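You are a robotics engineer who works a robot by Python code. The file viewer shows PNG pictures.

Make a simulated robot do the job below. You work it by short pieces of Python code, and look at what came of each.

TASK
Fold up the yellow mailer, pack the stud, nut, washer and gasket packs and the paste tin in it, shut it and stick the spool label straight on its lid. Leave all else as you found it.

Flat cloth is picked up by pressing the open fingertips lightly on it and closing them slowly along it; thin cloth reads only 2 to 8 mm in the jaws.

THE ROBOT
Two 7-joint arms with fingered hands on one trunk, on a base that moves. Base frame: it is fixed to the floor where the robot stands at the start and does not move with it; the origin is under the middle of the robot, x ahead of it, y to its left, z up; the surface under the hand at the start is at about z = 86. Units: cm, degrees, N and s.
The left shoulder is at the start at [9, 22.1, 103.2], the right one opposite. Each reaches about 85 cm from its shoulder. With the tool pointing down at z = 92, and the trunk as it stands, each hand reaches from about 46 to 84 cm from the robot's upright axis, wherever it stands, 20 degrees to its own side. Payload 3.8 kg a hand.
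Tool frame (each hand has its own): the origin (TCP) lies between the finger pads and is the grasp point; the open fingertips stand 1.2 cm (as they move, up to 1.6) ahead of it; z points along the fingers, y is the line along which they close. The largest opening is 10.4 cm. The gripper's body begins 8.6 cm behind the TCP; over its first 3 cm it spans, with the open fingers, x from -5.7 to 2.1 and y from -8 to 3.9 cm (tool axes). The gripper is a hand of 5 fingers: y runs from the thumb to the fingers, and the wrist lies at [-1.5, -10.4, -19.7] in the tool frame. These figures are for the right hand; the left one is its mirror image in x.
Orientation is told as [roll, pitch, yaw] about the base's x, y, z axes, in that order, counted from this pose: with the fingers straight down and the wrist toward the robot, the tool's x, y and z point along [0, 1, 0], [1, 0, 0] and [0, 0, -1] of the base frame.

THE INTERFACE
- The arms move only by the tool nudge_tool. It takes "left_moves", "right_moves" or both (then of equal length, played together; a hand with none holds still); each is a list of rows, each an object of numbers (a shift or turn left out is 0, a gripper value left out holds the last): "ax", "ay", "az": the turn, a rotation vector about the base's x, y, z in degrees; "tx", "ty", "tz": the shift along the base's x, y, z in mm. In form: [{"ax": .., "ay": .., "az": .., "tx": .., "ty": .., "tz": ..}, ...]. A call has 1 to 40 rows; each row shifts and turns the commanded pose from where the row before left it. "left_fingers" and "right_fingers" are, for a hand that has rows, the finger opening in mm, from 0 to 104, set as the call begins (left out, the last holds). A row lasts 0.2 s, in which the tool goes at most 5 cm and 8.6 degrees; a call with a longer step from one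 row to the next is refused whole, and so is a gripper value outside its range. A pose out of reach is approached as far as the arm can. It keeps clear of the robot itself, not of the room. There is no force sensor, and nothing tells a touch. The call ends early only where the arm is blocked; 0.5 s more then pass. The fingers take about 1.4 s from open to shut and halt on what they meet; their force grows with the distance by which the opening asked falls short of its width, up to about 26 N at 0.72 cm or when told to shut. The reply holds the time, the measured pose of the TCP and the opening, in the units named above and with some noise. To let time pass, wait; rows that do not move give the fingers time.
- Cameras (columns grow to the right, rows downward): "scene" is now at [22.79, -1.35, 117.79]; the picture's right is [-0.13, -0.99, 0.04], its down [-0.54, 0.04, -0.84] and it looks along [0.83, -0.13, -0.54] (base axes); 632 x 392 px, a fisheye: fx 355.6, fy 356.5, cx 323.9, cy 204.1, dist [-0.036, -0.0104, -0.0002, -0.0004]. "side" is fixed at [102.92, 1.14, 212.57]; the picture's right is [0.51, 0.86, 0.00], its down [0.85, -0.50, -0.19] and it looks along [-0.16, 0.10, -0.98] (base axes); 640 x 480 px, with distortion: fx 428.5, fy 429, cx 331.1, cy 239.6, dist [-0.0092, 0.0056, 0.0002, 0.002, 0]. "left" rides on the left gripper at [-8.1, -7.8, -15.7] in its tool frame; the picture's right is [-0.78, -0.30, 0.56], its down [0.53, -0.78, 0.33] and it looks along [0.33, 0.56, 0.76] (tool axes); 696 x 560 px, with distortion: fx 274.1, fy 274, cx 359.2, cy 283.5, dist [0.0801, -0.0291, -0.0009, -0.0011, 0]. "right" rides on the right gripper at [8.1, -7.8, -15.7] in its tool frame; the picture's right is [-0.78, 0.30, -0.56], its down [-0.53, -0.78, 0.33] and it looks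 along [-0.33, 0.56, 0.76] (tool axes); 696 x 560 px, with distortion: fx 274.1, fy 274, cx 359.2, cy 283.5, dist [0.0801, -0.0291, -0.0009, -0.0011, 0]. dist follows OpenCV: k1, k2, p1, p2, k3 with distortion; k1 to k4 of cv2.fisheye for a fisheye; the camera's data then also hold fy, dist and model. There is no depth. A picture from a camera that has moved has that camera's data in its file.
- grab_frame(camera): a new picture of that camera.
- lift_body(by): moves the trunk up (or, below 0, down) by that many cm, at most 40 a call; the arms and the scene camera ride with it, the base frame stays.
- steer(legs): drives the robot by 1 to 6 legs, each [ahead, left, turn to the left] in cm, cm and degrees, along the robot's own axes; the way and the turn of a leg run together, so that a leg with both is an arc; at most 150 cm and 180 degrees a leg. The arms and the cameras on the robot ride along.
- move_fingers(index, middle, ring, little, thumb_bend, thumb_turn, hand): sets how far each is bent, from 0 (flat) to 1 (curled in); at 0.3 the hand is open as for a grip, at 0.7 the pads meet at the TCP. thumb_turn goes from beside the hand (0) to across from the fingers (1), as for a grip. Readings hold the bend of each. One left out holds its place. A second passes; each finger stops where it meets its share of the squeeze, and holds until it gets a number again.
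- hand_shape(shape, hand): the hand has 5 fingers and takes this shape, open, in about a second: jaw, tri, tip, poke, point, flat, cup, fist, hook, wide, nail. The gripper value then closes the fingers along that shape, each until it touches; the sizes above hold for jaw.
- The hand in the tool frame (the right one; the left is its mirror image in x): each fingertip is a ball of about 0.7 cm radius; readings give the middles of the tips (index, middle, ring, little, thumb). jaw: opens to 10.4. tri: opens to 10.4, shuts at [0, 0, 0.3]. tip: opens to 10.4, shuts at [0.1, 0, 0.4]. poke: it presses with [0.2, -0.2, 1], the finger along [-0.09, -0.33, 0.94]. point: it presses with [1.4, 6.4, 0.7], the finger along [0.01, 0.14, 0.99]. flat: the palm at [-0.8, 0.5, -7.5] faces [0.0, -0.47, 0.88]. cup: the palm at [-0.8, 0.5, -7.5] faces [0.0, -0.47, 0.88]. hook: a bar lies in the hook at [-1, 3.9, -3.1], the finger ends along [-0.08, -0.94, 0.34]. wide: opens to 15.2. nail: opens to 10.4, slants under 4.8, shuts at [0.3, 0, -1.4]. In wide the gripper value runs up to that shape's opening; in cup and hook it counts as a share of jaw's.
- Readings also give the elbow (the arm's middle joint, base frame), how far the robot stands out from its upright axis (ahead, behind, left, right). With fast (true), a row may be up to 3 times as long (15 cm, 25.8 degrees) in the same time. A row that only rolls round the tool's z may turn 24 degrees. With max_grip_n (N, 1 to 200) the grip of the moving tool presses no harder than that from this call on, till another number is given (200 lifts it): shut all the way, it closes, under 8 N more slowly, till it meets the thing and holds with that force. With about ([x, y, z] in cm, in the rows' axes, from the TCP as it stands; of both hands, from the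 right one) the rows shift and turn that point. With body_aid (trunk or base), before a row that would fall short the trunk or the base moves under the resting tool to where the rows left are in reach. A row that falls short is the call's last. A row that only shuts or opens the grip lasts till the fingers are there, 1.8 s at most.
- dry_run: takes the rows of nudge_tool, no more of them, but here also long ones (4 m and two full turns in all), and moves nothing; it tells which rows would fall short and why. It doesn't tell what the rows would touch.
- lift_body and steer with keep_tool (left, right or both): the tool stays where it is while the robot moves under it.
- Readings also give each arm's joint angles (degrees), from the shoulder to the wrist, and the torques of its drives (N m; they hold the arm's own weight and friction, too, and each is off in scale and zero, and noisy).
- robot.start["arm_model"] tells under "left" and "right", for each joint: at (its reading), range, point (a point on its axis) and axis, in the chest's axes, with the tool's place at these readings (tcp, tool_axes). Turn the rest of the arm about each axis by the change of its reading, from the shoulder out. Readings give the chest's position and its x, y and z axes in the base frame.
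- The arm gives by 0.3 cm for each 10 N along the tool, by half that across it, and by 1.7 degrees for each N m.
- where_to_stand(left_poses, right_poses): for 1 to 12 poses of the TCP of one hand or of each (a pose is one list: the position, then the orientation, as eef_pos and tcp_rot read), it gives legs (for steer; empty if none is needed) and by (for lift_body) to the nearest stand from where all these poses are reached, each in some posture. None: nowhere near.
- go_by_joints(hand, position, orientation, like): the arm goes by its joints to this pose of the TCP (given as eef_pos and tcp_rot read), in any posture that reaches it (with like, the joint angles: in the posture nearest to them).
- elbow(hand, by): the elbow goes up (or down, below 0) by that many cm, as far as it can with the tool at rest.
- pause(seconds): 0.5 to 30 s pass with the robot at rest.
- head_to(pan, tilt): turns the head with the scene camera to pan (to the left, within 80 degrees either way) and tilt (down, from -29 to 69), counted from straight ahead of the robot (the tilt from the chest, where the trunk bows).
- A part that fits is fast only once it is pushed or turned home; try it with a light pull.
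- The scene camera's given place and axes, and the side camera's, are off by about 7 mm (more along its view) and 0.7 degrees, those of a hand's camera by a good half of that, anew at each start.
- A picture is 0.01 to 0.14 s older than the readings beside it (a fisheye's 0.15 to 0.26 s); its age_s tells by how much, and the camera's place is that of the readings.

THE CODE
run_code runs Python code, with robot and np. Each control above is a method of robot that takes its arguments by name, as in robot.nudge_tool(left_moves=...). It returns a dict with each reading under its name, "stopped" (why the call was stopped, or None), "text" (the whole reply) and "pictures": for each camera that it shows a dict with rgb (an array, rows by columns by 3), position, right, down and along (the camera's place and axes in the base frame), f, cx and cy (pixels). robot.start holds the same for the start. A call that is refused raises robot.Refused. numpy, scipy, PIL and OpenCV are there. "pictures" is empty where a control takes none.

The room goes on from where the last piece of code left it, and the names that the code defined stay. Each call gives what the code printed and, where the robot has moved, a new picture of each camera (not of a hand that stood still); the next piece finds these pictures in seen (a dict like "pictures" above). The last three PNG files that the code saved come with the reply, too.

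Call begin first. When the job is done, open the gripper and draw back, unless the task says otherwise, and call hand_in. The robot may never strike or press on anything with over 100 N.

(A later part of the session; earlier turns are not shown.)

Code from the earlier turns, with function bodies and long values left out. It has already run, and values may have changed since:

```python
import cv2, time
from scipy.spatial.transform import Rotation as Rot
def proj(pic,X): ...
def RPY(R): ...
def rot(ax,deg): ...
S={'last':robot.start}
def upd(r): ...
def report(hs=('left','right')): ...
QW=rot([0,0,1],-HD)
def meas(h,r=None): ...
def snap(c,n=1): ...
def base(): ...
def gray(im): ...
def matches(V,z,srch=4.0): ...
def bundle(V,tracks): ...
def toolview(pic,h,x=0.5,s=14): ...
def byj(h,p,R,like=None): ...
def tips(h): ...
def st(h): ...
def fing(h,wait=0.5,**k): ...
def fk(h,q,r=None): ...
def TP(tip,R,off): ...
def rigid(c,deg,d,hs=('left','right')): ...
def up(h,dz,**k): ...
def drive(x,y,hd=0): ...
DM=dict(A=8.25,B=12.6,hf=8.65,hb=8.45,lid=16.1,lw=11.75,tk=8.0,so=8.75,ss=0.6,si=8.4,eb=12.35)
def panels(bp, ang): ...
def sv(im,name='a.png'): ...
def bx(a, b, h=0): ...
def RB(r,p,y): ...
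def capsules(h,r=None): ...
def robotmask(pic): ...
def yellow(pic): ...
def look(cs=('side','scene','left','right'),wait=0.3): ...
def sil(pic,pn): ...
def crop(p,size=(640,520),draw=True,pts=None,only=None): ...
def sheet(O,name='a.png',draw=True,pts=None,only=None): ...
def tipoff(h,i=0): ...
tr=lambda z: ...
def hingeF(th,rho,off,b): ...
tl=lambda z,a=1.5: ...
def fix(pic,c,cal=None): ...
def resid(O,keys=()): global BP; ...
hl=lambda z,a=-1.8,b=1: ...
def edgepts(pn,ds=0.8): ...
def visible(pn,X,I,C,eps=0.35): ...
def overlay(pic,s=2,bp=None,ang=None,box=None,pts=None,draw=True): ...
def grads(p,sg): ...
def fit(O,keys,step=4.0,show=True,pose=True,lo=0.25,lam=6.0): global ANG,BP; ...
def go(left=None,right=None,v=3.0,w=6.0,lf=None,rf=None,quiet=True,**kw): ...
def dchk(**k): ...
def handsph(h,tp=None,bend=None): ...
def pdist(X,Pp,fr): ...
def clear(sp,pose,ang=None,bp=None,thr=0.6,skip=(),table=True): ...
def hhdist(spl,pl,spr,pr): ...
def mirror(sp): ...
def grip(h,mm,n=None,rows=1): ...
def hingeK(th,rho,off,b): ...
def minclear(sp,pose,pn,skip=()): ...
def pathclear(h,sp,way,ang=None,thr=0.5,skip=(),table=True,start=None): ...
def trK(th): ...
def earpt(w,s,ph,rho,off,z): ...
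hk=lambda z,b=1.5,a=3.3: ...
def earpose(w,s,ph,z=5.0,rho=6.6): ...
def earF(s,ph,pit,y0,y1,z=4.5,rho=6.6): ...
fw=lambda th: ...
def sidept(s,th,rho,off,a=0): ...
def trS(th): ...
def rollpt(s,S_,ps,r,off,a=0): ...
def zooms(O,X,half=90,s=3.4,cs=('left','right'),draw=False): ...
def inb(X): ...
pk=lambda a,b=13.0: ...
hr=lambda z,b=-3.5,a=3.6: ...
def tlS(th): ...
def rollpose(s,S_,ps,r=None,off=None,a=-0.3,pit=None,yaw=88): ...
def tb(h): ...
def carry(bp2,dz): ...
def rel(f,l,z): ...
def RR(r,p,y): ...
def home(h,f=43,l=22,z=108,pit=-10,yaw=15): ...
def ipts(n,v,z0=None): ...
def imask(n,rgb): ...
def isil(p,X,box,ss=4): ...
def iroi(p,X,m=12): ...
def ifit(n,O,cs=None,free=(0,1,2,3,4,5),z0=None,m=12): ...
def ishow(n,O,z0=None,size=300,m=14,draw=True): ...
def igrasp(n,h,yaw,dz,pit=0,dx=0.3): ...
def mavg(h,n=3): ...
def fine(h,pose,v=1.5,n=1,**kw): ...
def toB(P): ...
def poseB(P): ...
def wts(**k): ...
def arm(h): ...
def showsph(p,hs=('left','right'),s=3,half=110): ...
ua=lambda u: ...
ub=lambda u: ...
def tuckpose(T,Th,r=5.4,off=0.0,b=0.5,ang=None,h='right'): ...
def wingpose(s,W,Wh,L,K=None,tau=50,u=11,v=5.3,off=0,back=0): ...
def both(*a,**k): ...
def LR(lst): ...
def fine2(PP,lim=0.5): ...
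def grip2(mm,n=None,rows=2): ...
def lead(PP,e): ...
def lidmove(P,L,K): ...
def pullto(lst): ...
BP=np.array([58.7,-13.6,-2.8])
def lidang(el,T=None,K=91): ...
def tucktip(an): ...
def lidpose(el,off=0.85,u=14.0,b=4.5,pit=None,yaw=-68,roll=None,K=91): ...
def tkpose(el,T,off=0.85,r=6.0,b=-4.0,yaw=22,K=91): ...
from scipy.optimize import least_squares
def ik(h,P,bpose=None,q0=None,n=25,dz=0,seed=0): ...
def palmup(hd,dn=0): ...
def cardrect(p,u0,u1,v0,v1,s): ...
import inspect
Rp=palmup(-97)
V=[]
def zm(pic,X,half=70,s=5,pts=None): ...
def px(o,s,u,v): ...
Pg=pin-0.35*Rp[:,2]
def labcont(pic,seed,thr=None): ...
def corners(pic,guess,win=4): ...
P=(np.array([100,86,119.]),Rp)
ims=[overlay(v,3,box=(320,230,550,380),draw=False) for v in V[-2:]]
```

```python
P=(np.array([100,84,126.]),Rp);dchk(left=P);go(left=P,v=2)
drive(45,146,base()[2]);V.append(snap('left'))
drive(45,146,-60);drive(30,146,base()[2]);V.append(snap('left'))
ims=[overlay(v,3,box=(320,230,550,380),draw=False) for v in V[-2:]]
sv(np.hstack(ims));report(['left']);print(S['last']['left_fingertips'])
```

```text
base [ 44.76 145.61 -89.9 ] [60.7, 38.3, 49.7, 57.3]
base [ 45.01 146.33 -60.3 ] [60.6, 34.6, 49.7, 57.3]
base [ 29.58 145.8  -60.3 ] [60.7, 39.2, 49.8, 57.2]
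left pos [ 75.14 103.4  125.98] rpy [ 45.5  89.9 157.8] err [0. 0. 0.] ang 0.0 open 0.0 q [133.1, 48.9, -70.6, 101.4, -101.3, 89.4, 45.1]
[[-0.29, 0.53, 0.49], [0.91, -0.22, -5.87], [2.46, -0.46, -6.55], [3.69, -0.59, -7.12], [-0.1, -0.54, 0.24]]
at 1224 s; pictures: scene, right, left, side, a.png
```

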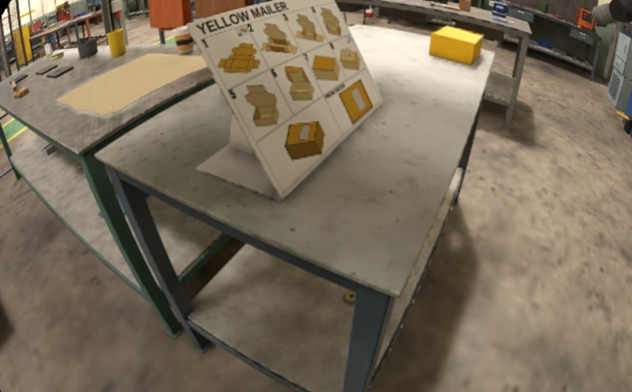

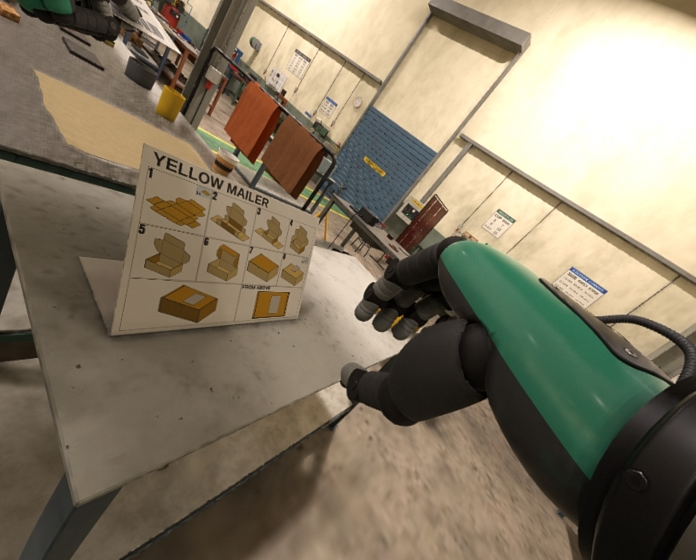

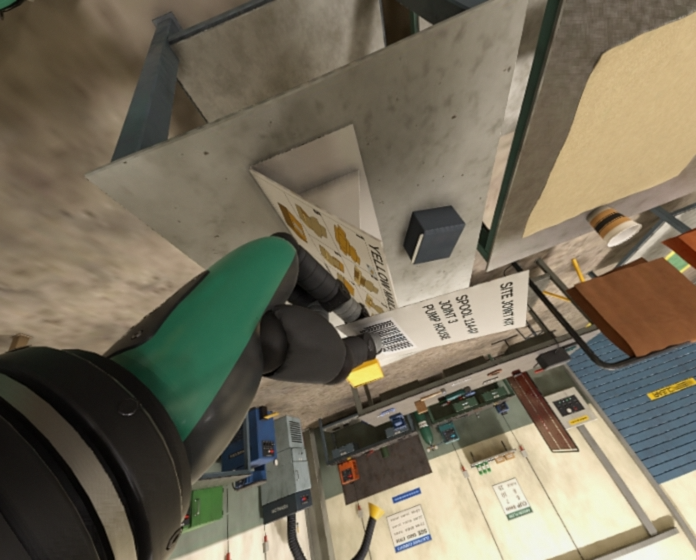

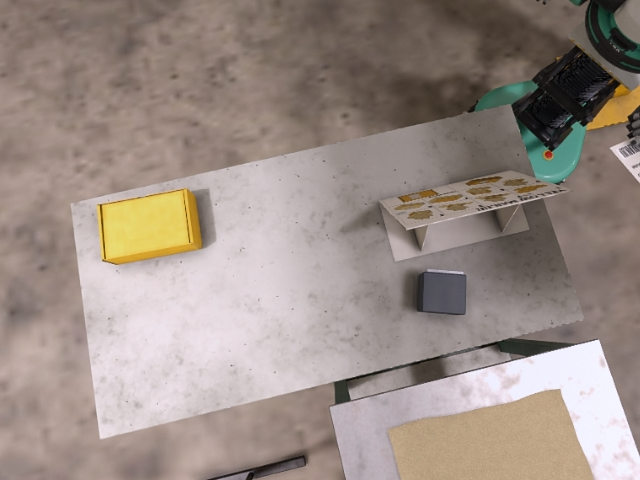

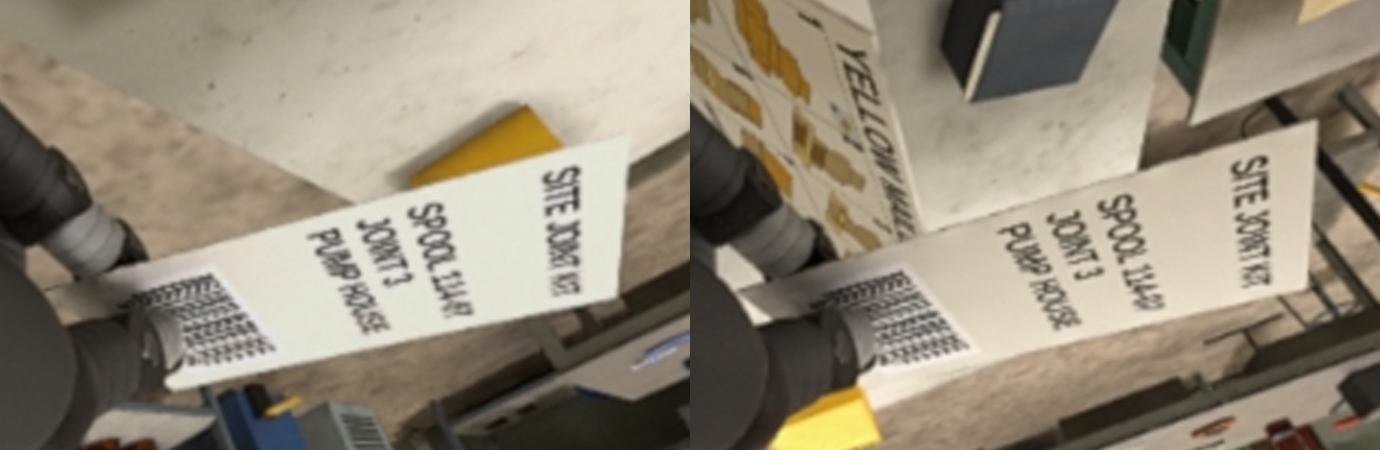

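```python
drive(3,124,base()[2]);drive(-3,95,-15);V.append(snap('left'))
drive(0,0,0);V.append(snap('left'))
ims=[overlay(v,3,box=(320,230,550,380),draw=False) for v in V[-2:]]
sv(np.hstack(ims));report(['left']);print(S['last']['left_fingertips'])
```

```text
base [  2.86 123.55 -60.3 ] [60.7, 38.6, 49.8, 57.2]
base [ -3.09  94.88 -15.2 ] [60.7, 37.2, 49.7, 57.3]
base [-0.49  0.34 -0.6 ] [60.6, 34.4, 49.7, 57.3]
left pos [ 58.95  18.4  125.94] rpy [-172.2   90.     0. ] err [0. 0. 0.] ang 0.0 open 0.0 q [133.1, 48.9, -70.6, 101.4, -101.3, 89.4, 45.0]
[[-0.23, 0.46, 0.38], [0.91, -0.22, -5.87], [2.46, -0.46, -6.55], [3.69, -0.59, -7.12], [-0.11, -0.76, 0.29]]
at 1238 s; pictures: scene, right, left, side, a.png
```

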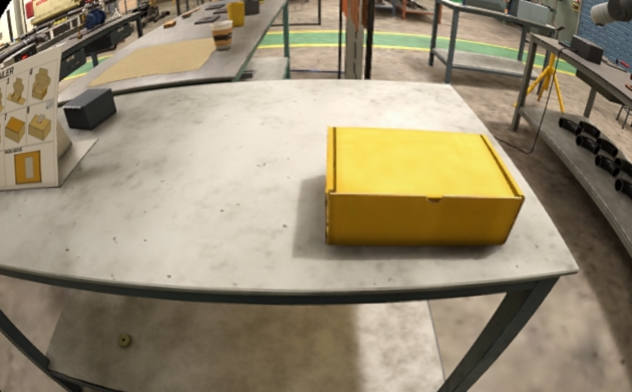

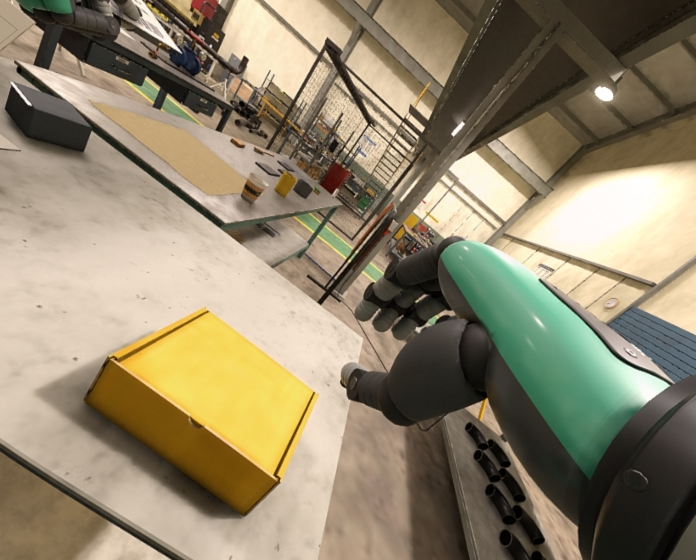

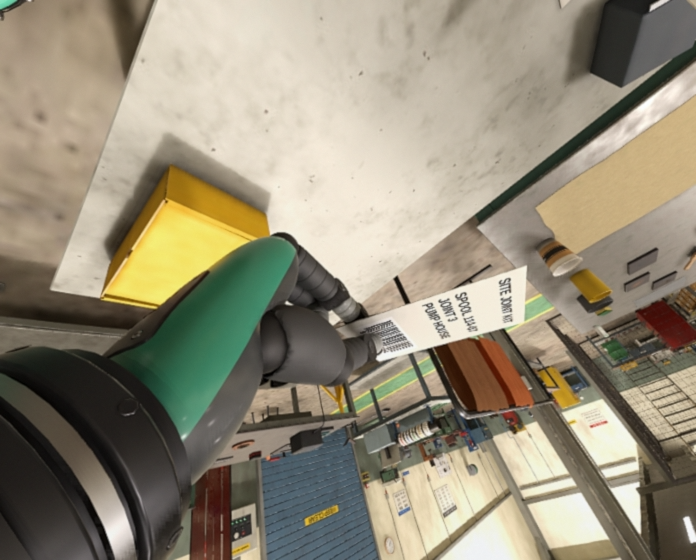

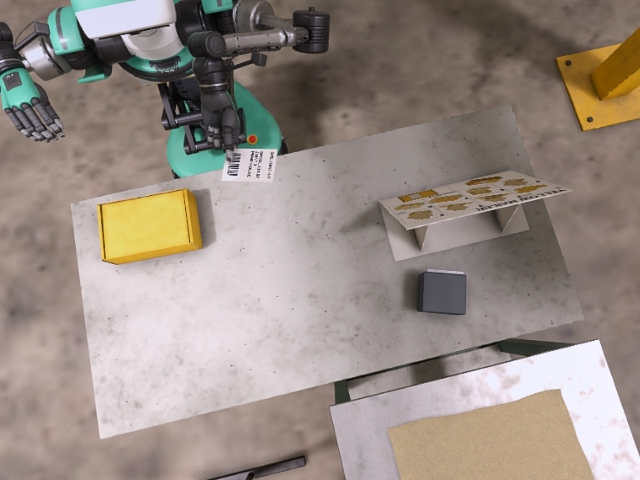

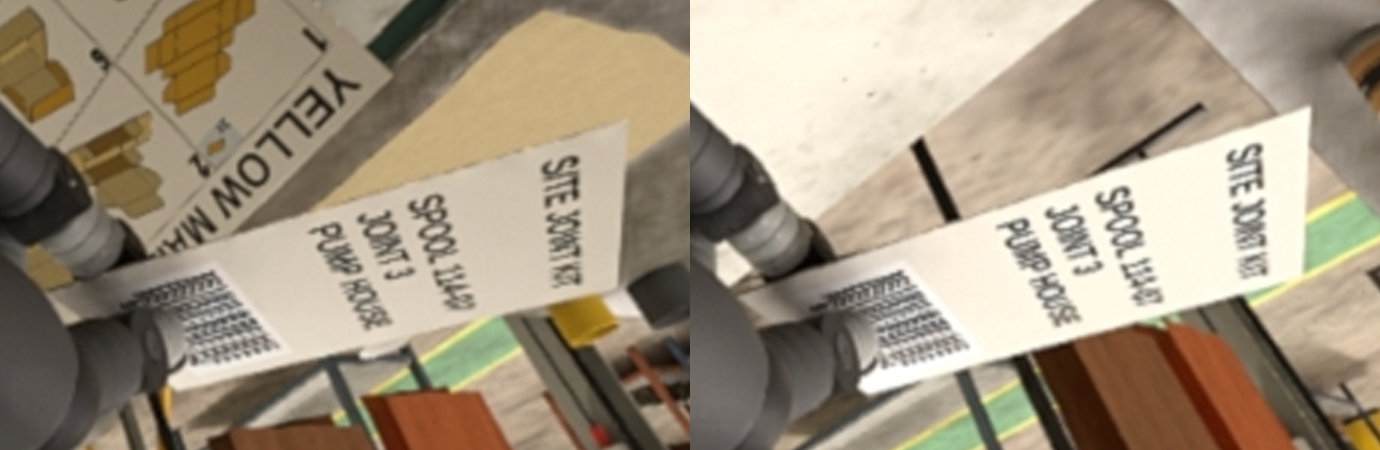

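```python
LL,LW=11.45,7.6
LC=np.array([[LL/2,LW/2,0],[LL/2,-LW/2,0],[-LL/2,-LW/2,0],[-LL/2,LW/2,0]])  # BN,BF,FF,FN
def lpts(L): return L[0]+LC@L[1].T
def lupd(L,x): return (L[0]+x[:3],Rot.from_rotvec(x[3:6]).as_matrix()@L[1])
def intool(L,h='left',P=None):
    p,R=P if P is not None else meas(h);return (R.T@(L[0]-p),R.T@L[1])
def fromtool(G,P): return (P[0]+P[1]@G[0],P[1]@G[1])
def toolfor(L,G):
    R=L[1]@G[1].T;return (L[0]-R@G[0],R)
L0=(np.array([93.62,64.75,93.33]),rot([0,0,1],-16.8))
G0=intool(L0,P=(Pg,Rp));print(G0)
uv=np.array([px((320,230),3,*u) for u in [(621,106),(615,277),(174,393),(45,293)]])
Lg=fromtool(G0,meas('left'));pinL=G0[1].T@(np.array([0,0,0.35])-G0[0]);print('pinch in label',pinL)
def f(x):
    L=lupd(Lg,x);pp=L[1].T@(meas('left')[0]+meas('left')[1]@[-0.15,-0.1,0.35]-L[0])
    return np.r_[((proj(V[-1],lpts(L))-uv)*np.array([1,1,1,.3])[:,None]).ravel(),pp[2]*3]
s=least_squares(f,np.zeros(6));print(s.fun.round(2));Lm=lupd(Lg,s.x);G=intool(Lm);print(G, 'rot vs pick (label axes)',np.degrees(Rot.from_matrix(G0[1].T@G[1]).as_rotvec()).round(1),'pinch',G[1].T@(np.array([0,0,0.35])-G[0]))
print({k:v for k,v in DM.items()})
HL=8.45
def ltarget(th,dh=0,a=0,b=-2.0,yaw=0,pit=0):
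    R=rot([0,0,1],BP[2]+yaw)@rot([0,1,0],pit)@rot([1,0,0],th)
    e=bx(a,b-LW/2,HL+dh)
    return (e+R@[0,LW/2,0],R)
PLt=toolfor(ltarget(32),G);print(PLt[0],RPY(PLt[1]))
for bp in [(5,-12,0),(5,-20,0),(0,-12,0),(0,-20,0),(5,-28,0)]:
    print(bp)
    for q,m,e in ik('left',PLt,bp,n=14): print('   L',q.round(),round(m),e.round())
    for q,m,e in ik('right',(bx(0,-5.2,10),RB(22,0,0)),bp,n=8)[:2]: print('   R',q.round(),round(m),e.round())
print(RB(22,0,0))
```

```text
(array([-4.12,  0.02,  2.68]), array([[-0.99, -0.17,  0.  ],
       [ 0.  ,  0.  , -1.  ],
       [ 0.17, -0.99,  0.  ]]))
pinch in label [-4.46  1.59  0.02]
[ 0.06 -0.08 -0.19  0.14  0.28 -0.1  -0.43  0.08 -0.17]
(array([-4.04, -0.98,  2.28]), array([[-0.97, -0.18,  0.15],
       [-0.17,  0.09, -0.98],
       [ 0.17, -0.98, -0.12]])) rot vs pick (label axes) [-5.  -9.7 -0.3] pinch [-4.41  1.24 -0.13]
{'A': 8.25, 'B': 12.7, 'hf': 8.71, 'hb': 8.45, 'lid': 16.2, 'lw': 11.9, 'tk': 8.15, 'so': 8.8, 'ss': 0.6, 'si': 8.5, 'eb': 12.45, 'ear': 7.9, 'tw': 11.4}
[ 54.58 -14.73  97.28] [  2.9   51.87 104.21]
(5, -12, 0)
   L [109.  31. -76. 102. -79.  91.  -5.] 24 [ 40.  23. 109.]
   R [ 79.  45. -48. 120.  58. -86.  70.] 24 [ 34. -53.  98.]
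   R [  99.   53.  -70.  120. -113.   74. -103.] 24 [ 33. -55. 105.]
(5, -20, 0)
   L [111.  45. -78. 108. -75.  90. -13.] 25 [ 36.  21. 109.]
   L [-30. 140.  57. 108. -50.  67. -25.] 7 [ 31.  19. 122.]
   L [116.  46. -84. 108. 108. -87. 166.] 6 [ 35.  21. 111.]
   L [-24. 144.  49. 108. 136. -63. 151.] 3 [ 30.  18. 124.]
   L [  94.   41.  -58.  108.   95. -102.  169.] 3 [ 37.  19. 103.]
   R [ 110.   39.  -82.  114. -115.   72.  -92.] 30 [ 38. -58. 109.]
   R [ 85.  31. -55. 114.  52. -89.  77.] 26 [ 39. -55.  99.]
(0, -12, 0)
   L [106.  26. -73.  90. -83.  94. -13.] 21 [ 36.  21. 108.]
   L [100.  24. -65.  90.  91. -99. 168.] 4 [ 36.  20. 105.]
   R [ 99.  47. -70. 108.  67. -72.  70.] 36 [ 30. -53. 105.]
   R [ 100.   47.  -71.  108. -113.   71. -110.] 36 [ 30. -53. 105.]
(0, -20, 0)
   L [105.  39. -72.  96. -81.  95. -19.] 20 [ 33.  19. 107.]
   L [102.  38. -68.  96.  97. -97. 161.] 11 [ 33.  18. 106.]
   L [-41. 143.  65.  96. -55.  73. -28.] 4 [ 29.  18. 119.]
   L [-38. 144.  62.  96. 128. -71. 151.] 3 [ 29.  18. 120.]
   R [101.  34. -74. 103.  62. -74.  78.] 41 [ 34. -56. 105.]
   R [ 109.   36.  -82.  103. -114.   69.  -99.] 41 [ 34. -56. 108.]
(5, -28, 0)
   L [114.  58. -82. 110. -71.  91. -23.] 24 [ 31.  18. 109.]
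   L [-23. 130.  48. 110. -51.  71. -35.] 17 [ 27.  16. 121.]
   L [100.  56. -65. 110. 103. -98. 159.] 13 [ 32.  17. 106.]
   L [-16. 135.  38. 110. 136. -66. 141.] 12 [ 26.  14. 124.]
   R [ 118.   25.  -91.  106. -113.   69.  -83.] 38 [ 40. -59. 112.]
   R [ 95.  21. -68. 106.  52. -86.  87.] 29 [ 41. -58. 102.]
[[ 0.03  1.    0.01]
 [ 0.93 -0.03  0.37]
 [ 0.37 -0.   -0.93]]
at 1238 s; pictures: none, as the robot has not moved
```

```python
drive(0,-16,0)
r=upd(robot.hand_shape(shape='tip',hand='right'));grip('right',62,n=10);
PL1=toolfor(ltarget(25,dh=18),G);PL2=toolfor(ltarget(32,dh=7),G)
dchk(left=[PL1,PL2]);go(left=[PL1,PL2],v=2,w=4)
PR1=(bx(-1,-14,20),RB(22,0,0));dchk(right=PR1);go(right=PR1)
upd(robot.head_to(pan=0,tilt=25))
O=look();report(['left','right']);resid(O,[])
sv(np.hstack([crop(O[c],pts=lpts(fromtool(G,meas('left')))) for c in ('left','right')]))
```

```text
base [  0.28 -15.76   0.1 ] [60.7, 35.0, 49.8, 57.2]
right open 6.16 [0.46, 0.93, 0.95, 0.96, 0.46, 1.0] [[0.0, 3.8, 0.42], [-0.87, -0.36, -4.75], [-2.56, -0.73, -5.55], [-3.63, -0.8, -6.17], [0.01, -3.88, 0.27]]
left pos [ 54.6  -14.86 104.16] rpy [  3.5  51.5 104.5] err [ 0.02 -0.13 -0.12] ang 0.6 open 0.0 q [117.2, 29.5, -74.9, 86.3, -73.1, 98.3, -16.3]
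right pos [ 57.62 -27.47 106.02] rpy [22.1 -0.1 -1.8] err [-0.07  0.18 -0.03] ang 0.2 open 6.17 q [104.4, 49.9, -58.9, 105.0, 77.1, -82.8, 62.3]
BP [ 59.07 -13.75  -1.9 ] {'F': 90.8, 'K': 91.0, 'L': 89.5, 'Kr': 90, 'T': 90, 'Fr': 90, 'Sr': 88.0, 'Ir': 180, 'Kl': 91.0, 'Fl': 93.5, 'Sl': 88.8, 'Il': 180, 'Wl': 92.0, 'Wr': 91.2}
BP [ 59.22 -13.6   -1.6 ] {'F': 90.8, 'K': 91.0, 'L': 89.5, 'Kr': 90, 'T': 90, 'Fr': 90, 'Sr': 88.0, 'Ir': 180, 'Kl': 91.0, 'Fl': 93.5, 'Sl': 88.8, 'Il': 180, 'Wl': 92.0, 'Wr': 91.2}
at 1251 s; pictures: scene, right, left, side, a.png
```

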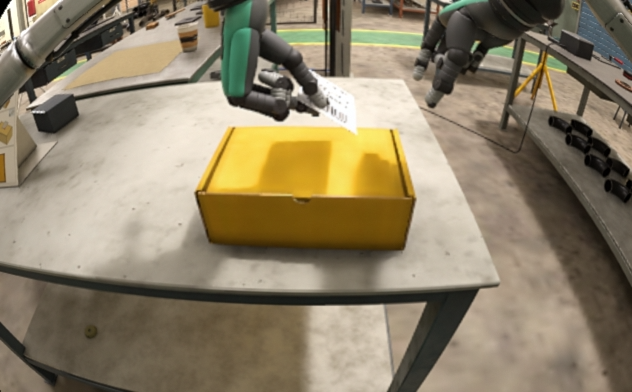

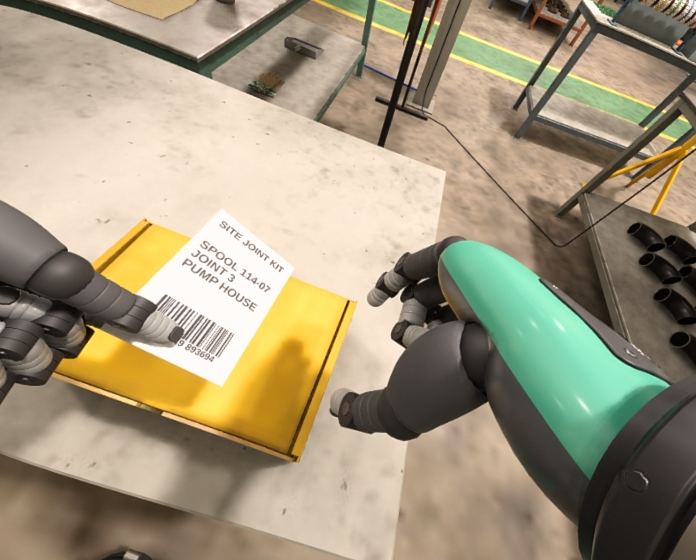

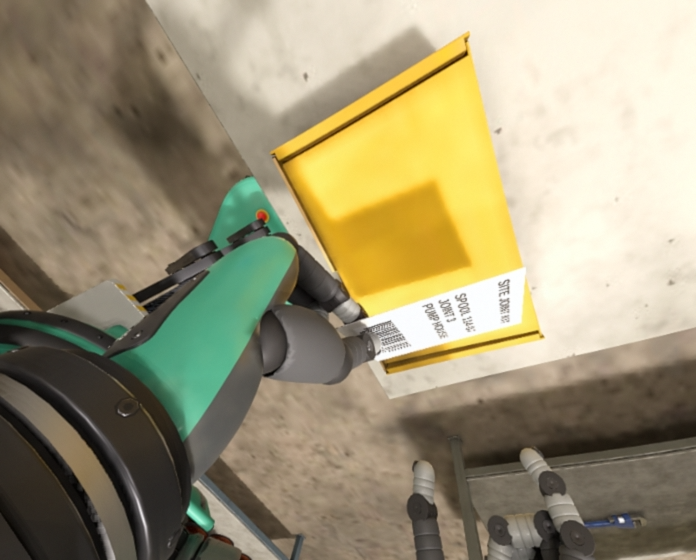

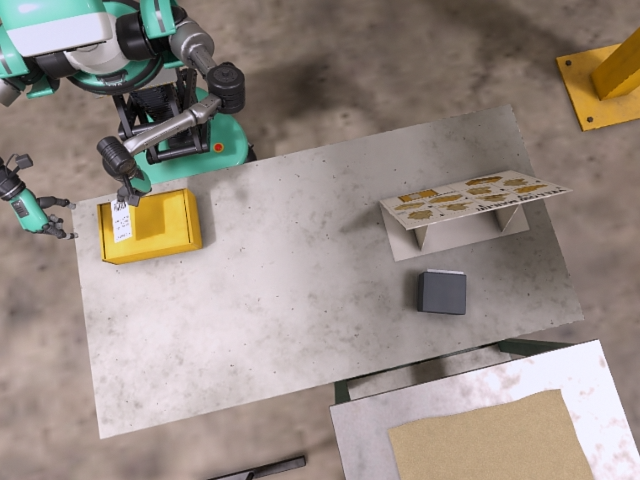

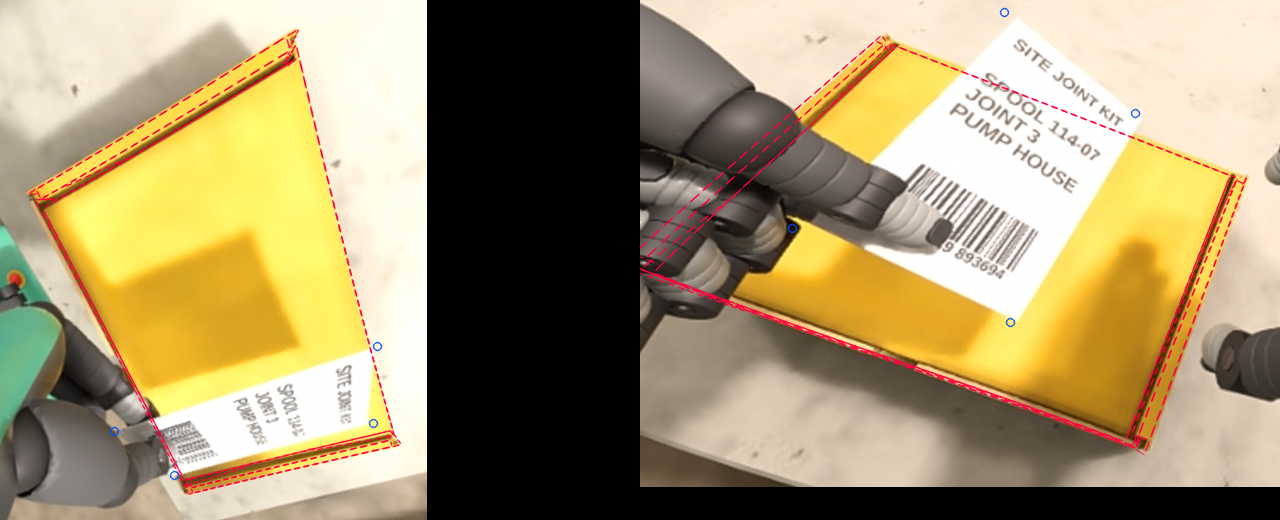

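```python
from scipy.ndimage import map_coordinates
def labobs(pic,L,sz,rng=6,n=24):
    B=cv2.GaussianBlur(pic['rgb'][...,2].astype(np.float32),(0,0),0.6)
    Yl=cv2.GaussianBlur(pic['rgb'][...,0].astype(np.float32)-pic['rgb'][...,2].astype(np.float32),(0,0),0.6)
    out=[];U=np.sign(LC)
    for e in range(4):
        for t in np.linspace(0.08,0.92,n):
            q=U[e]*(1-t)+U[(e+1)%4]*t;d=U[(e+1)%4]-U[e]
            X=L[0]+L[1]@(q*[sz[0]/2,sz[1]/2,0]);u=proj(pic,np.array([X,X+L[1]@d*0.05,L[0]]))
            tv=u[1]-u[0];tv/=np.linalg.norm(tv);nv=np.array([-tv[1],tv[0]])
            if nv@(u[2]-u[0])>0:nv=-nv
            s=np.arange(-rng-3,rng+3.01,0.25);P=u[0]+s[:,None]*nv
            if P.min()<0 or P[:,0].max()>B.shape[1]-1 or P[:,1].max()>B.shape[0]-1: continue
            pr=np.mean([map_coordinates(B,[P[:,1]+k*tv[1],P[:,0]+k*tv[0]],order=1) for k in(-1,0,1)],0)
            g=-np.gradient(pr);g[:12]=0;g[-12:]=0;i=np.argmax(g)
            if i<12 or i>len(s)-13: continue
            hi,lo=pr[i-10],pr[i+10]
            yl=map_coordinates(Yl,[P[[i-10,i+10],1],P[[i-10,i+10],0]],order=1)
            if hi-lo<40 or hi<130 or yl[0]>50 or yl[1]<60: continue
            seg=pr[i-10:i+11];j=np.interp(-(hi+lo)/2,np.maximum.accumulate(-seg),s[i-10:i+11])
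            out.append((e,q,u[0]+j*nv,nv))
    return out
def labfit(O,L,cs=('left','right'),sz=(LL,LW),fitsz=False,it=3,show=True,pri=1.0):
    sz=np.array(sz,float);Li=L
    for k in range(it):
        ob={c:labobs(O[c],L,sz,rng=[7,4,2.5,2][min(k,3)]) for c in cs}
        def f(x):
            M=lupd(L,x);z=sz+(x[6:8] if fitsz else 0);r=[]
            for c in cs:
                if not ob[c]: continue
                q=np.array([o[1] for o in ob[c]]);u=proj(O[c],M[0]+(q*[z[0]/2,z[1]/2,0])@M[1].T)
                r.append(((u-np.array([o[2] for o in ob[c]]))*np.array([o[3] for o in ob[c]])).sum(1))
            return np.r_[np.concatenate(r),pri*(M[0]-Li[0]),pri*8*Rot.from_matrix(M[1]@Li[1].T).as_rotvec(),x[6:8]]
        s=least_squares(f,np.zeros(8),loss='soft_l1',f_scale=0.5);L=lupd(L,s.x)
        if fitsz: sz=sz+s.x[6:8]
    if show: print({c:np.bincount([o[0] for o in ob[c]],minlength=4).tolist() for c in cs},'rms',np.sqrt(np.mean(s.fun[:-8]**2)).round(2),'size',sz.round(2))
    return L
def ldesc(L):
    Rb=rot([0,0,1],-BP[2])@L[1];y,p,r=Rot.from_matrix(Rb).as_euler('ZYX',degrees=True)
    print('label yaw %.2f pitch %.2f tilt %.2f'%(y,p,r),'centre',inb(L[0]).round(2),{k:inb(X).round(2).tolist() for k,X in zip(('BN','BF','FF','FN'),lpts(L))})
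def lshow(O,L,cs=('left','right'),half=120,s=3):
    ims=[]
    for c in cs:
        pic=O[c];u=proj(pic,L[0])[0];H,W=pic['rgb'].shape[:2];u=np.clip(u,half,[W-half,H-half]).astype(int)
        P=lpts(L);X=np.concatenate([P[i]+(P[(i+1)%4]-P[i])*np.linspace(0,1,8)[:,None] for i in range(4)])
        ims.append(overlay(pic,s,box=(u[0]-half,u[1]-half,u[0]+half,u[1]+half),draw=False,pts=X)[:int(2*half*s),:int(2*half*s)])
    return np.hstack(ims)
Lp=fromtool(G,meas('left'));ldesc(Lp)
La=labfit(O,Lp,fitsz=True,it=4);ldesc(La)
Lb=labfit(O,Lp,it=4);ldesc(Lb)
sv(lshow(O,Lb))
```

```text
label yaw 0.12 pitch 0.46 tilt 32.26 centre [ 0.02 -2.64 17.31] {'BN': [5.76, 0.59, 19.29], 'BF': [5.74, -5.84, 15.23], 'FF': [-5.71, -5.86, 15.32], 'FN': [-5.69, 0.56, 19.38]}
{'left': [20, 24, 0, 21], 'right': [0, 24, 20, 13]} rms 0.11 size [11.12  7.64]
label yaw -0.68 pitch 1.91 tilt 31.78 centre [ 0.09 -2.84 16.95] {'BN': [5.92, 0.32, 18.76], 'BF': [5.71, -6.14, 14.76], 'FF': [-5.74, -6.01, 15.14], 'FN': [-5.53, 0.45, 19.14]}
{'left': [18, 24, 0, 21], 'right': [0, 24, 20, 13]} rms 1.14 size [11.45  7.6 ]
label yaw -0.32 pitch 4.80 tilt 31.88 centre [ 0.18 -2.85 16.92] {'BN': [6.07, 0.34, 18.44], 'BF': [5.7, -6.11, 14.44], 'FF': [-5.71, -6.05, 15.4], 'FN': [-5.34, 0.41, 19.4]}
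at 1251 s; pictures: a.png
```

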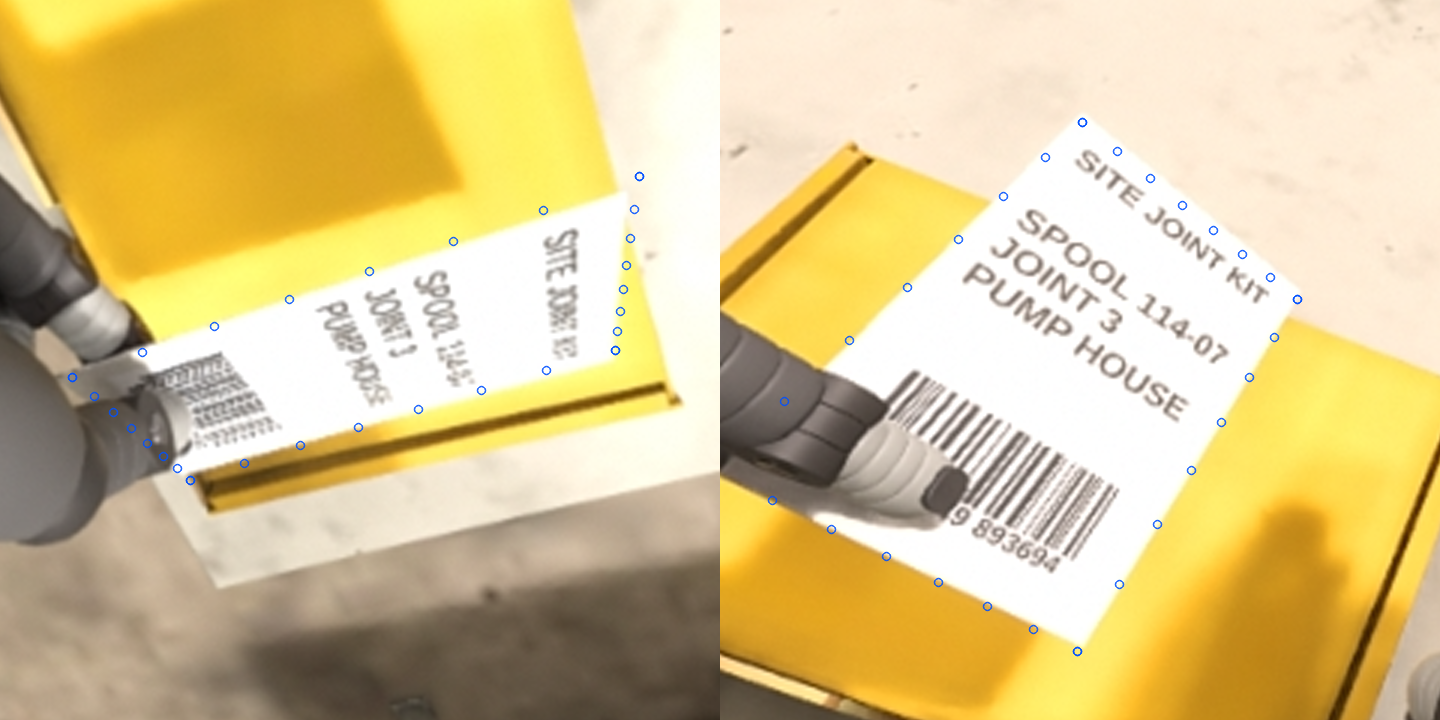

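```python
def labfit(O,L,cs=('left','right'),sz=(LL,LW),fitsz=False,it=4,show=True,pri=0.5,co=2.0):
    sz=np.array(sz,float);Li=L;off=np.zeros((len(cs),3))
    for k in range(it):
        ob={c:labobs(O[c],(L[0]+off[i],L[1]),sz,rng=[7,4,2.5,2][min(k,3)]) for i,c in enumerate(cs)}
        def f(x):
            M=lupd(L,x);z=sz+(x[6:8] if fitsz else 0);r=[];of=off+x[8:].reshape(-1,3)
            for i,c in enumerate(cs):
                if not ob[c]: continue
                q=np.array([o[1] for o in ob[c]]);u=proj(O[c],M[0]+of[i]+(q*[z[0]/2,z[1]/2,0])@M[1].T)
                r.append(((u-np.array([o[2] for o in ob[c]]))*np.array([o[3] for o in ob[c]])).sum(1))
            return np.r_[np.concatenate(r),pri*(M[0]-Li[0]),pri*8*Rot.from_matrix(M[1]@Li[1].T).as_rotvec(),x[6:8],co*of.ravel()]
        s=least_squares(f,np.zeros(8+3*len(cs)),loss='soft_l1',f_scale=0.5);L=lupd(L,s.x);off=off+s.x[8:].reshape(-1,3)
        if fitsz: sz=sz+s.x[6:8]
    if show: print({c:np.bincount([o[0] for o in ob[c]],minlength=4).tolist() for c in cs},'rms',np.sqrt(np.mean(s.fun[:-8-3*len(cs)]**2)).round(2),'size',sz.round(2),'off',off.round(2).tolist())
    return L
Lb=labfit(O,La);ldesc(Lb)
G=intool(Lb,P=(mavg('left',3),meas('left')[1]))
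PL=toolfor(ltarget(32,dh=2.0),G);dchk(left=PL);go(left=PL,v=1.0,w=2)
PR1=(bx(0,-11,16),RB(22,0,0));dchk(right=PR1);go(right=PR1,v=1.5)
O=look();report(['left','right']);resid(O,[])
Lp=fromtool(G,meas('left'));ldesc(Lp)
Lb=labfit(O,Lp);ldesc(Lb)
for c in ('left','right'): ldesc(labfit(O,Lb,cs=(c,)))
sv(lshow(O,Lb))
```

```text
{'left': [20, 24, 0, 20], 'right': [0, 24, 20, 13]} rms 0.11 size [11.45  7.6 ] off [[-0.16, 0.05, -0.02], [0.16, -0.05, 0.02]]
label yaw -0.69 pitch 1.95 tilt 31.73 centre [ 0.08 -2.85 17.03] {'BN': [5.91, 0.31, 18.83], 'BF': [5.69, -6.15, 14.84], 'FF': [-5.75, -6.01, 15.23], 'FN': [-5.54, 0.45, 19.22]}
left pos [ 54.23 -14.71  99.39] rpy [  0.4  51.5 102.6] err [-0.24 -0.07 -0.05] ang 0.3 open 0.0 q [112.9, 32.9, -77.0, 93.5, -77.6, 92.9, -14.6]
right pos [ 58.83 -24.85 102.09] rpy [22.2 -0.1 -1.8] err [ 0.12 -0.11  0.04] ang 0.2 open 6.17 q [100.9, 46.8, -61.6, 105.6, 71.7, -79.3, 65.5]
BP [ 59.11 -13.79  -1.82] {'F': 90.8, 'K': 91.0, 'L': 89.5, 'Kr': 90, 'T': 90, 'Fr': 90, 'Sr': 88.0, 'Ir': 180, 'Kl': 91.0, 'Fl': 93.5, 'Sl': 88.8, 'Il': 180, 'Wl': 92.0, 'Wr': 91.2}
BP [ 59.02 -13.77  -1.82] {'F': 90.8, 'K': 91.0, 'L': 89.5, 'Kr': 90, 'T': 90, 'Fr': 90, 'Sr': 88.0, 'Ir': 180, 'Kl': 91.0, 'Fl': 93.5, 'Sl': 88.8, 'Il': 180, 'Wl': 92.0, 'Wr': 91.2}
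label yaw -0.23 pitch 0.09 tilt 32.26 centre [-0.29 -2.63 12.4 ] {'BN': [5.45, 0.56, 14.41], 'BF': [5.42, -5.86, 10.36], 'FF': [-6.03, -5.82, 10.38], 'FN': [-6.0, 0.61, 14.43]}
{'left': [24, 24, 2, 20], 'right': [13, 24, 20, 19]} rms 0.1 size [11.45  7.6 ] off [[-0.03, 0.05, -0.05], [0.04, -0.04, 0.04]]
label yaw -0.27 pitch 0.25 tilt 32.32 centre [-0.16 -2.59 12.32] {'BN': [5.59, 0.6, 14.33], 'BF': [5.54, -5.82, 10.26], 'FF': [-5.91, -5.77, 10.31], 'FN': [-5.86, 0.65, 14.38]}
{'left': [24, 24, 2, 20]} rms 0.08 size [11.45  7.6 ] off [[-0.0, 0.0, -0.0]]
label yaw -0.26 pitch 0.15 tilt 32.36 centre [-0.19 -2.53 12.29] {'BN': [5.55, 0.65, 14.31], 'BF': [5.51, -5.77, 10.24], 'FF': [-5.94, -5.72, 10.27], 'FN': [-5.9, 0.7, 14.34]}
{'right': [13, 24, 20, 19]} rms 0.08 size [11.45  7.6 ] off [[0.0, -0.0, 0.0]]
label yaw -0.20 pitch 0.42 tilt 32.10 centre [-0.12 -2.62 12.36] {'BN': [5.63, 0.58, 14.34], 'BF': [5.58, -5.86, 10.3], 'FF': [-5.87, -5.82, 10.38], 'FN': [-5.82, 0.62, 14.42]}
at 1256 s; pictures: scene, right, left, side, a.png
```

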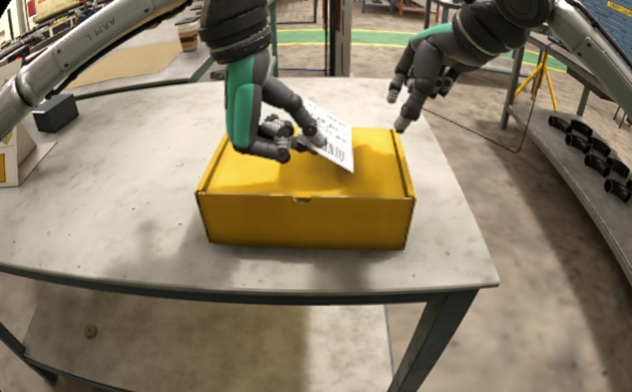

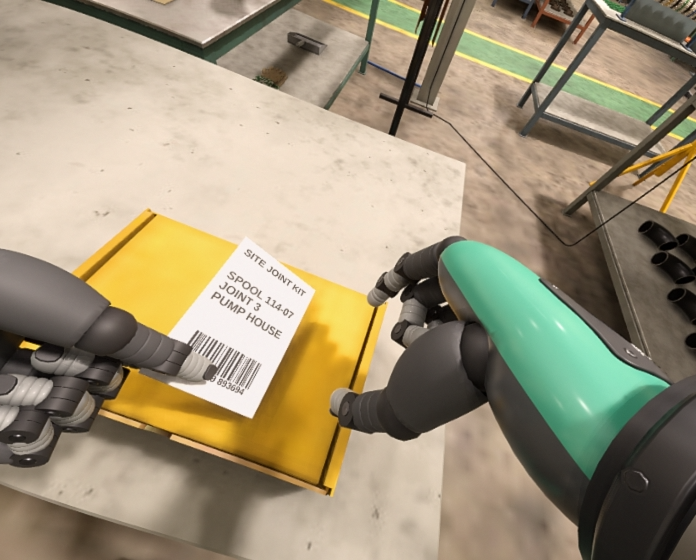

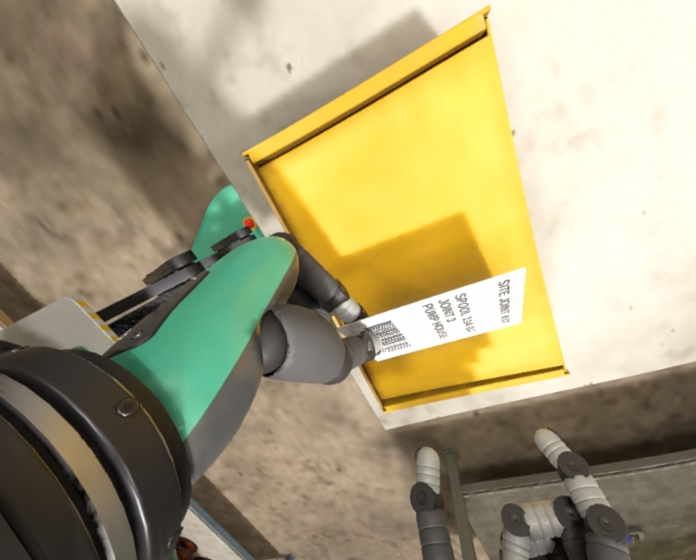

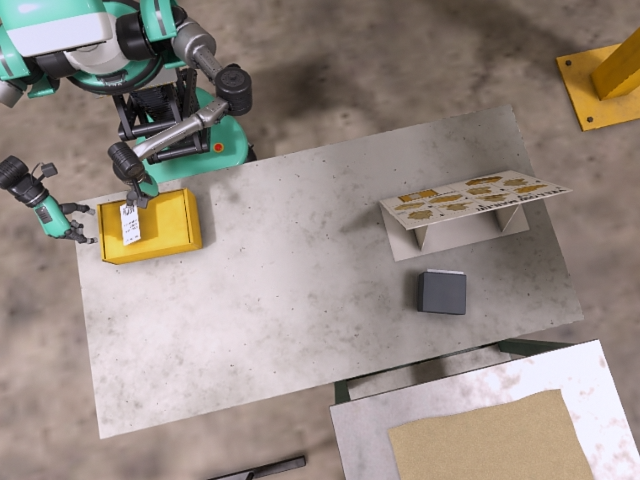

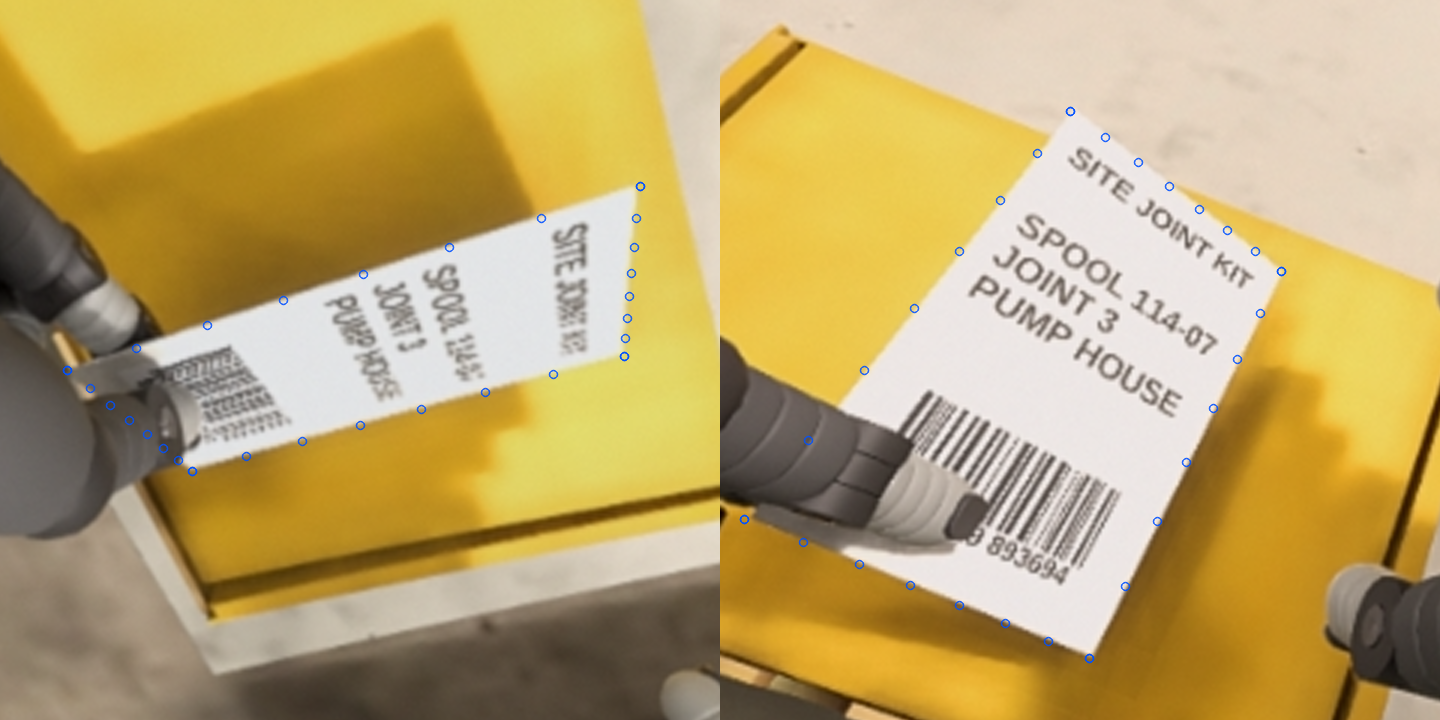

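```python
sl=handsph('left');sr=handsph('right')
print(type(sl),np.shape(sl) if not isinstance(sl,tuple) else [np.shape(x) for x in sl])
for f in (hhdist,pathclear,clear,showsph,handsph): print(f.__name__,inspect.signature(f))
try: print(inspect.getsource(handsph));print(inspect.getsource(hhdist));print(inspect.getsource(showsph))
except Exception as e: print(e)
```

```text
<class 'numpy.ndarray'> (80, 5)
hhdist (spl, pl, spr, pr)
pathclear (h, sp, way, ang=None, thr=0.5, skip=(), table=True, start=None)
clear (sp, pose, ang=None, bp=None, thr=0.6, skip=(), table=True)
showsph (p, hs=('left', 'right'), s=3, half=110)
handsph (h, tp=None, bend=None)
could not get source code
at 1256 s; pictures: none, as the robot has not moved
```

```python
def wsph(sp,P): return np.c_[sp[:,:3]@P[1].T+P[0],sp[:,3:]]
def lowest(sp,P,n=6):
    W=wsph(sp,P);B=np.array([inb(x) for x in W[:,:3]]);h=B[:,2]-W[:,3];i=np.argsort(h)[:n]
    return [(B[j,:2].round(1).tolist(),round(h[j]-HL,2),int(W[j,4])) for j in i]
print(sl[:3],sl[-3:])
G=intool(Lb,P=(mavg('left',3),meas('left')[1]))
PL0=toolfor(ltarget(32),G)
print(lowest(sl,PL0,10))
def pinpose(th,d=1.0,dh=0,a=0.0,b=-2.0,roll=22):
    t=np.radians(th);c=bx(a,b-LW/2+d*np.cos(t)-0.7*np.sin(t),HL+d*np.sin(t)+0.7*np.cos(t)+dh)
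    return TP(c,RB(roll,0,0),[0,-0.04,0.35])
PR0=pinpose(32,1.2);print(lowest(sr,PR0,8));print('hh',hhdist(sl,PL0,sr,PR0))
sv(np.hstack([cv2.resize(showsph(O[c],hs=('left',)),(600,600)) for c in ('scene','right')]))
```

```text
[[-1.    3.   -7.6   1.05  0.  ]
 [-0.9   3.12 -6.46  1.03  0.  ]
 [-0.81  3.25 -5.32  1.    0.  ]] [[ -6.48  -8.   -16.48   1.     7.  ]
 [ -8.1   -8.3  -16.6    1.     7.  ]
 [ -8.4   -8.4  -16.5    2.1    7.  ]]
[([-4.8, 0.9], np.float64(1.07), 0), ([-4.8, 0.9], np.float64(1.12), 0), ([-5.0, 1.8], np.float64(1.12), 0), ([-5.1, 2.6], np.float64(1.18), 0), ([-5.2, 3.5], np.float64(1.19), 0), ([-5.2, 3.5], np.float64(1.24), 0), ([-4.6, -0.1], np.float64(1.4), 0), ([-4.5, -1.0], np.float64(1.69), 0), ([-5.3, 4.3], np.float64(1.96), 0), ([-6.7, 2.5], np.float64(2.0), 1)]
[([3.8, -5.1], np.float64(0.44), 0), ([-3.8, -5.2], np.float64(0.56), 4), ([4.4, -5.4], np.float64(1.24), 0), ([-4.1, -5.5], np.float64(1.47), 4), ([4.9, -5.6], np.float64(1.99), 0), ([4.9, -5.6], np.float64(2.04), 0), ([-4.3, -5.8], np.float64(2.33), 4), ([-4.3, -5.8], np.float64(2.38), 4)]
hh 2.4
at 1258 s; pictures: scene, side, a.png
```

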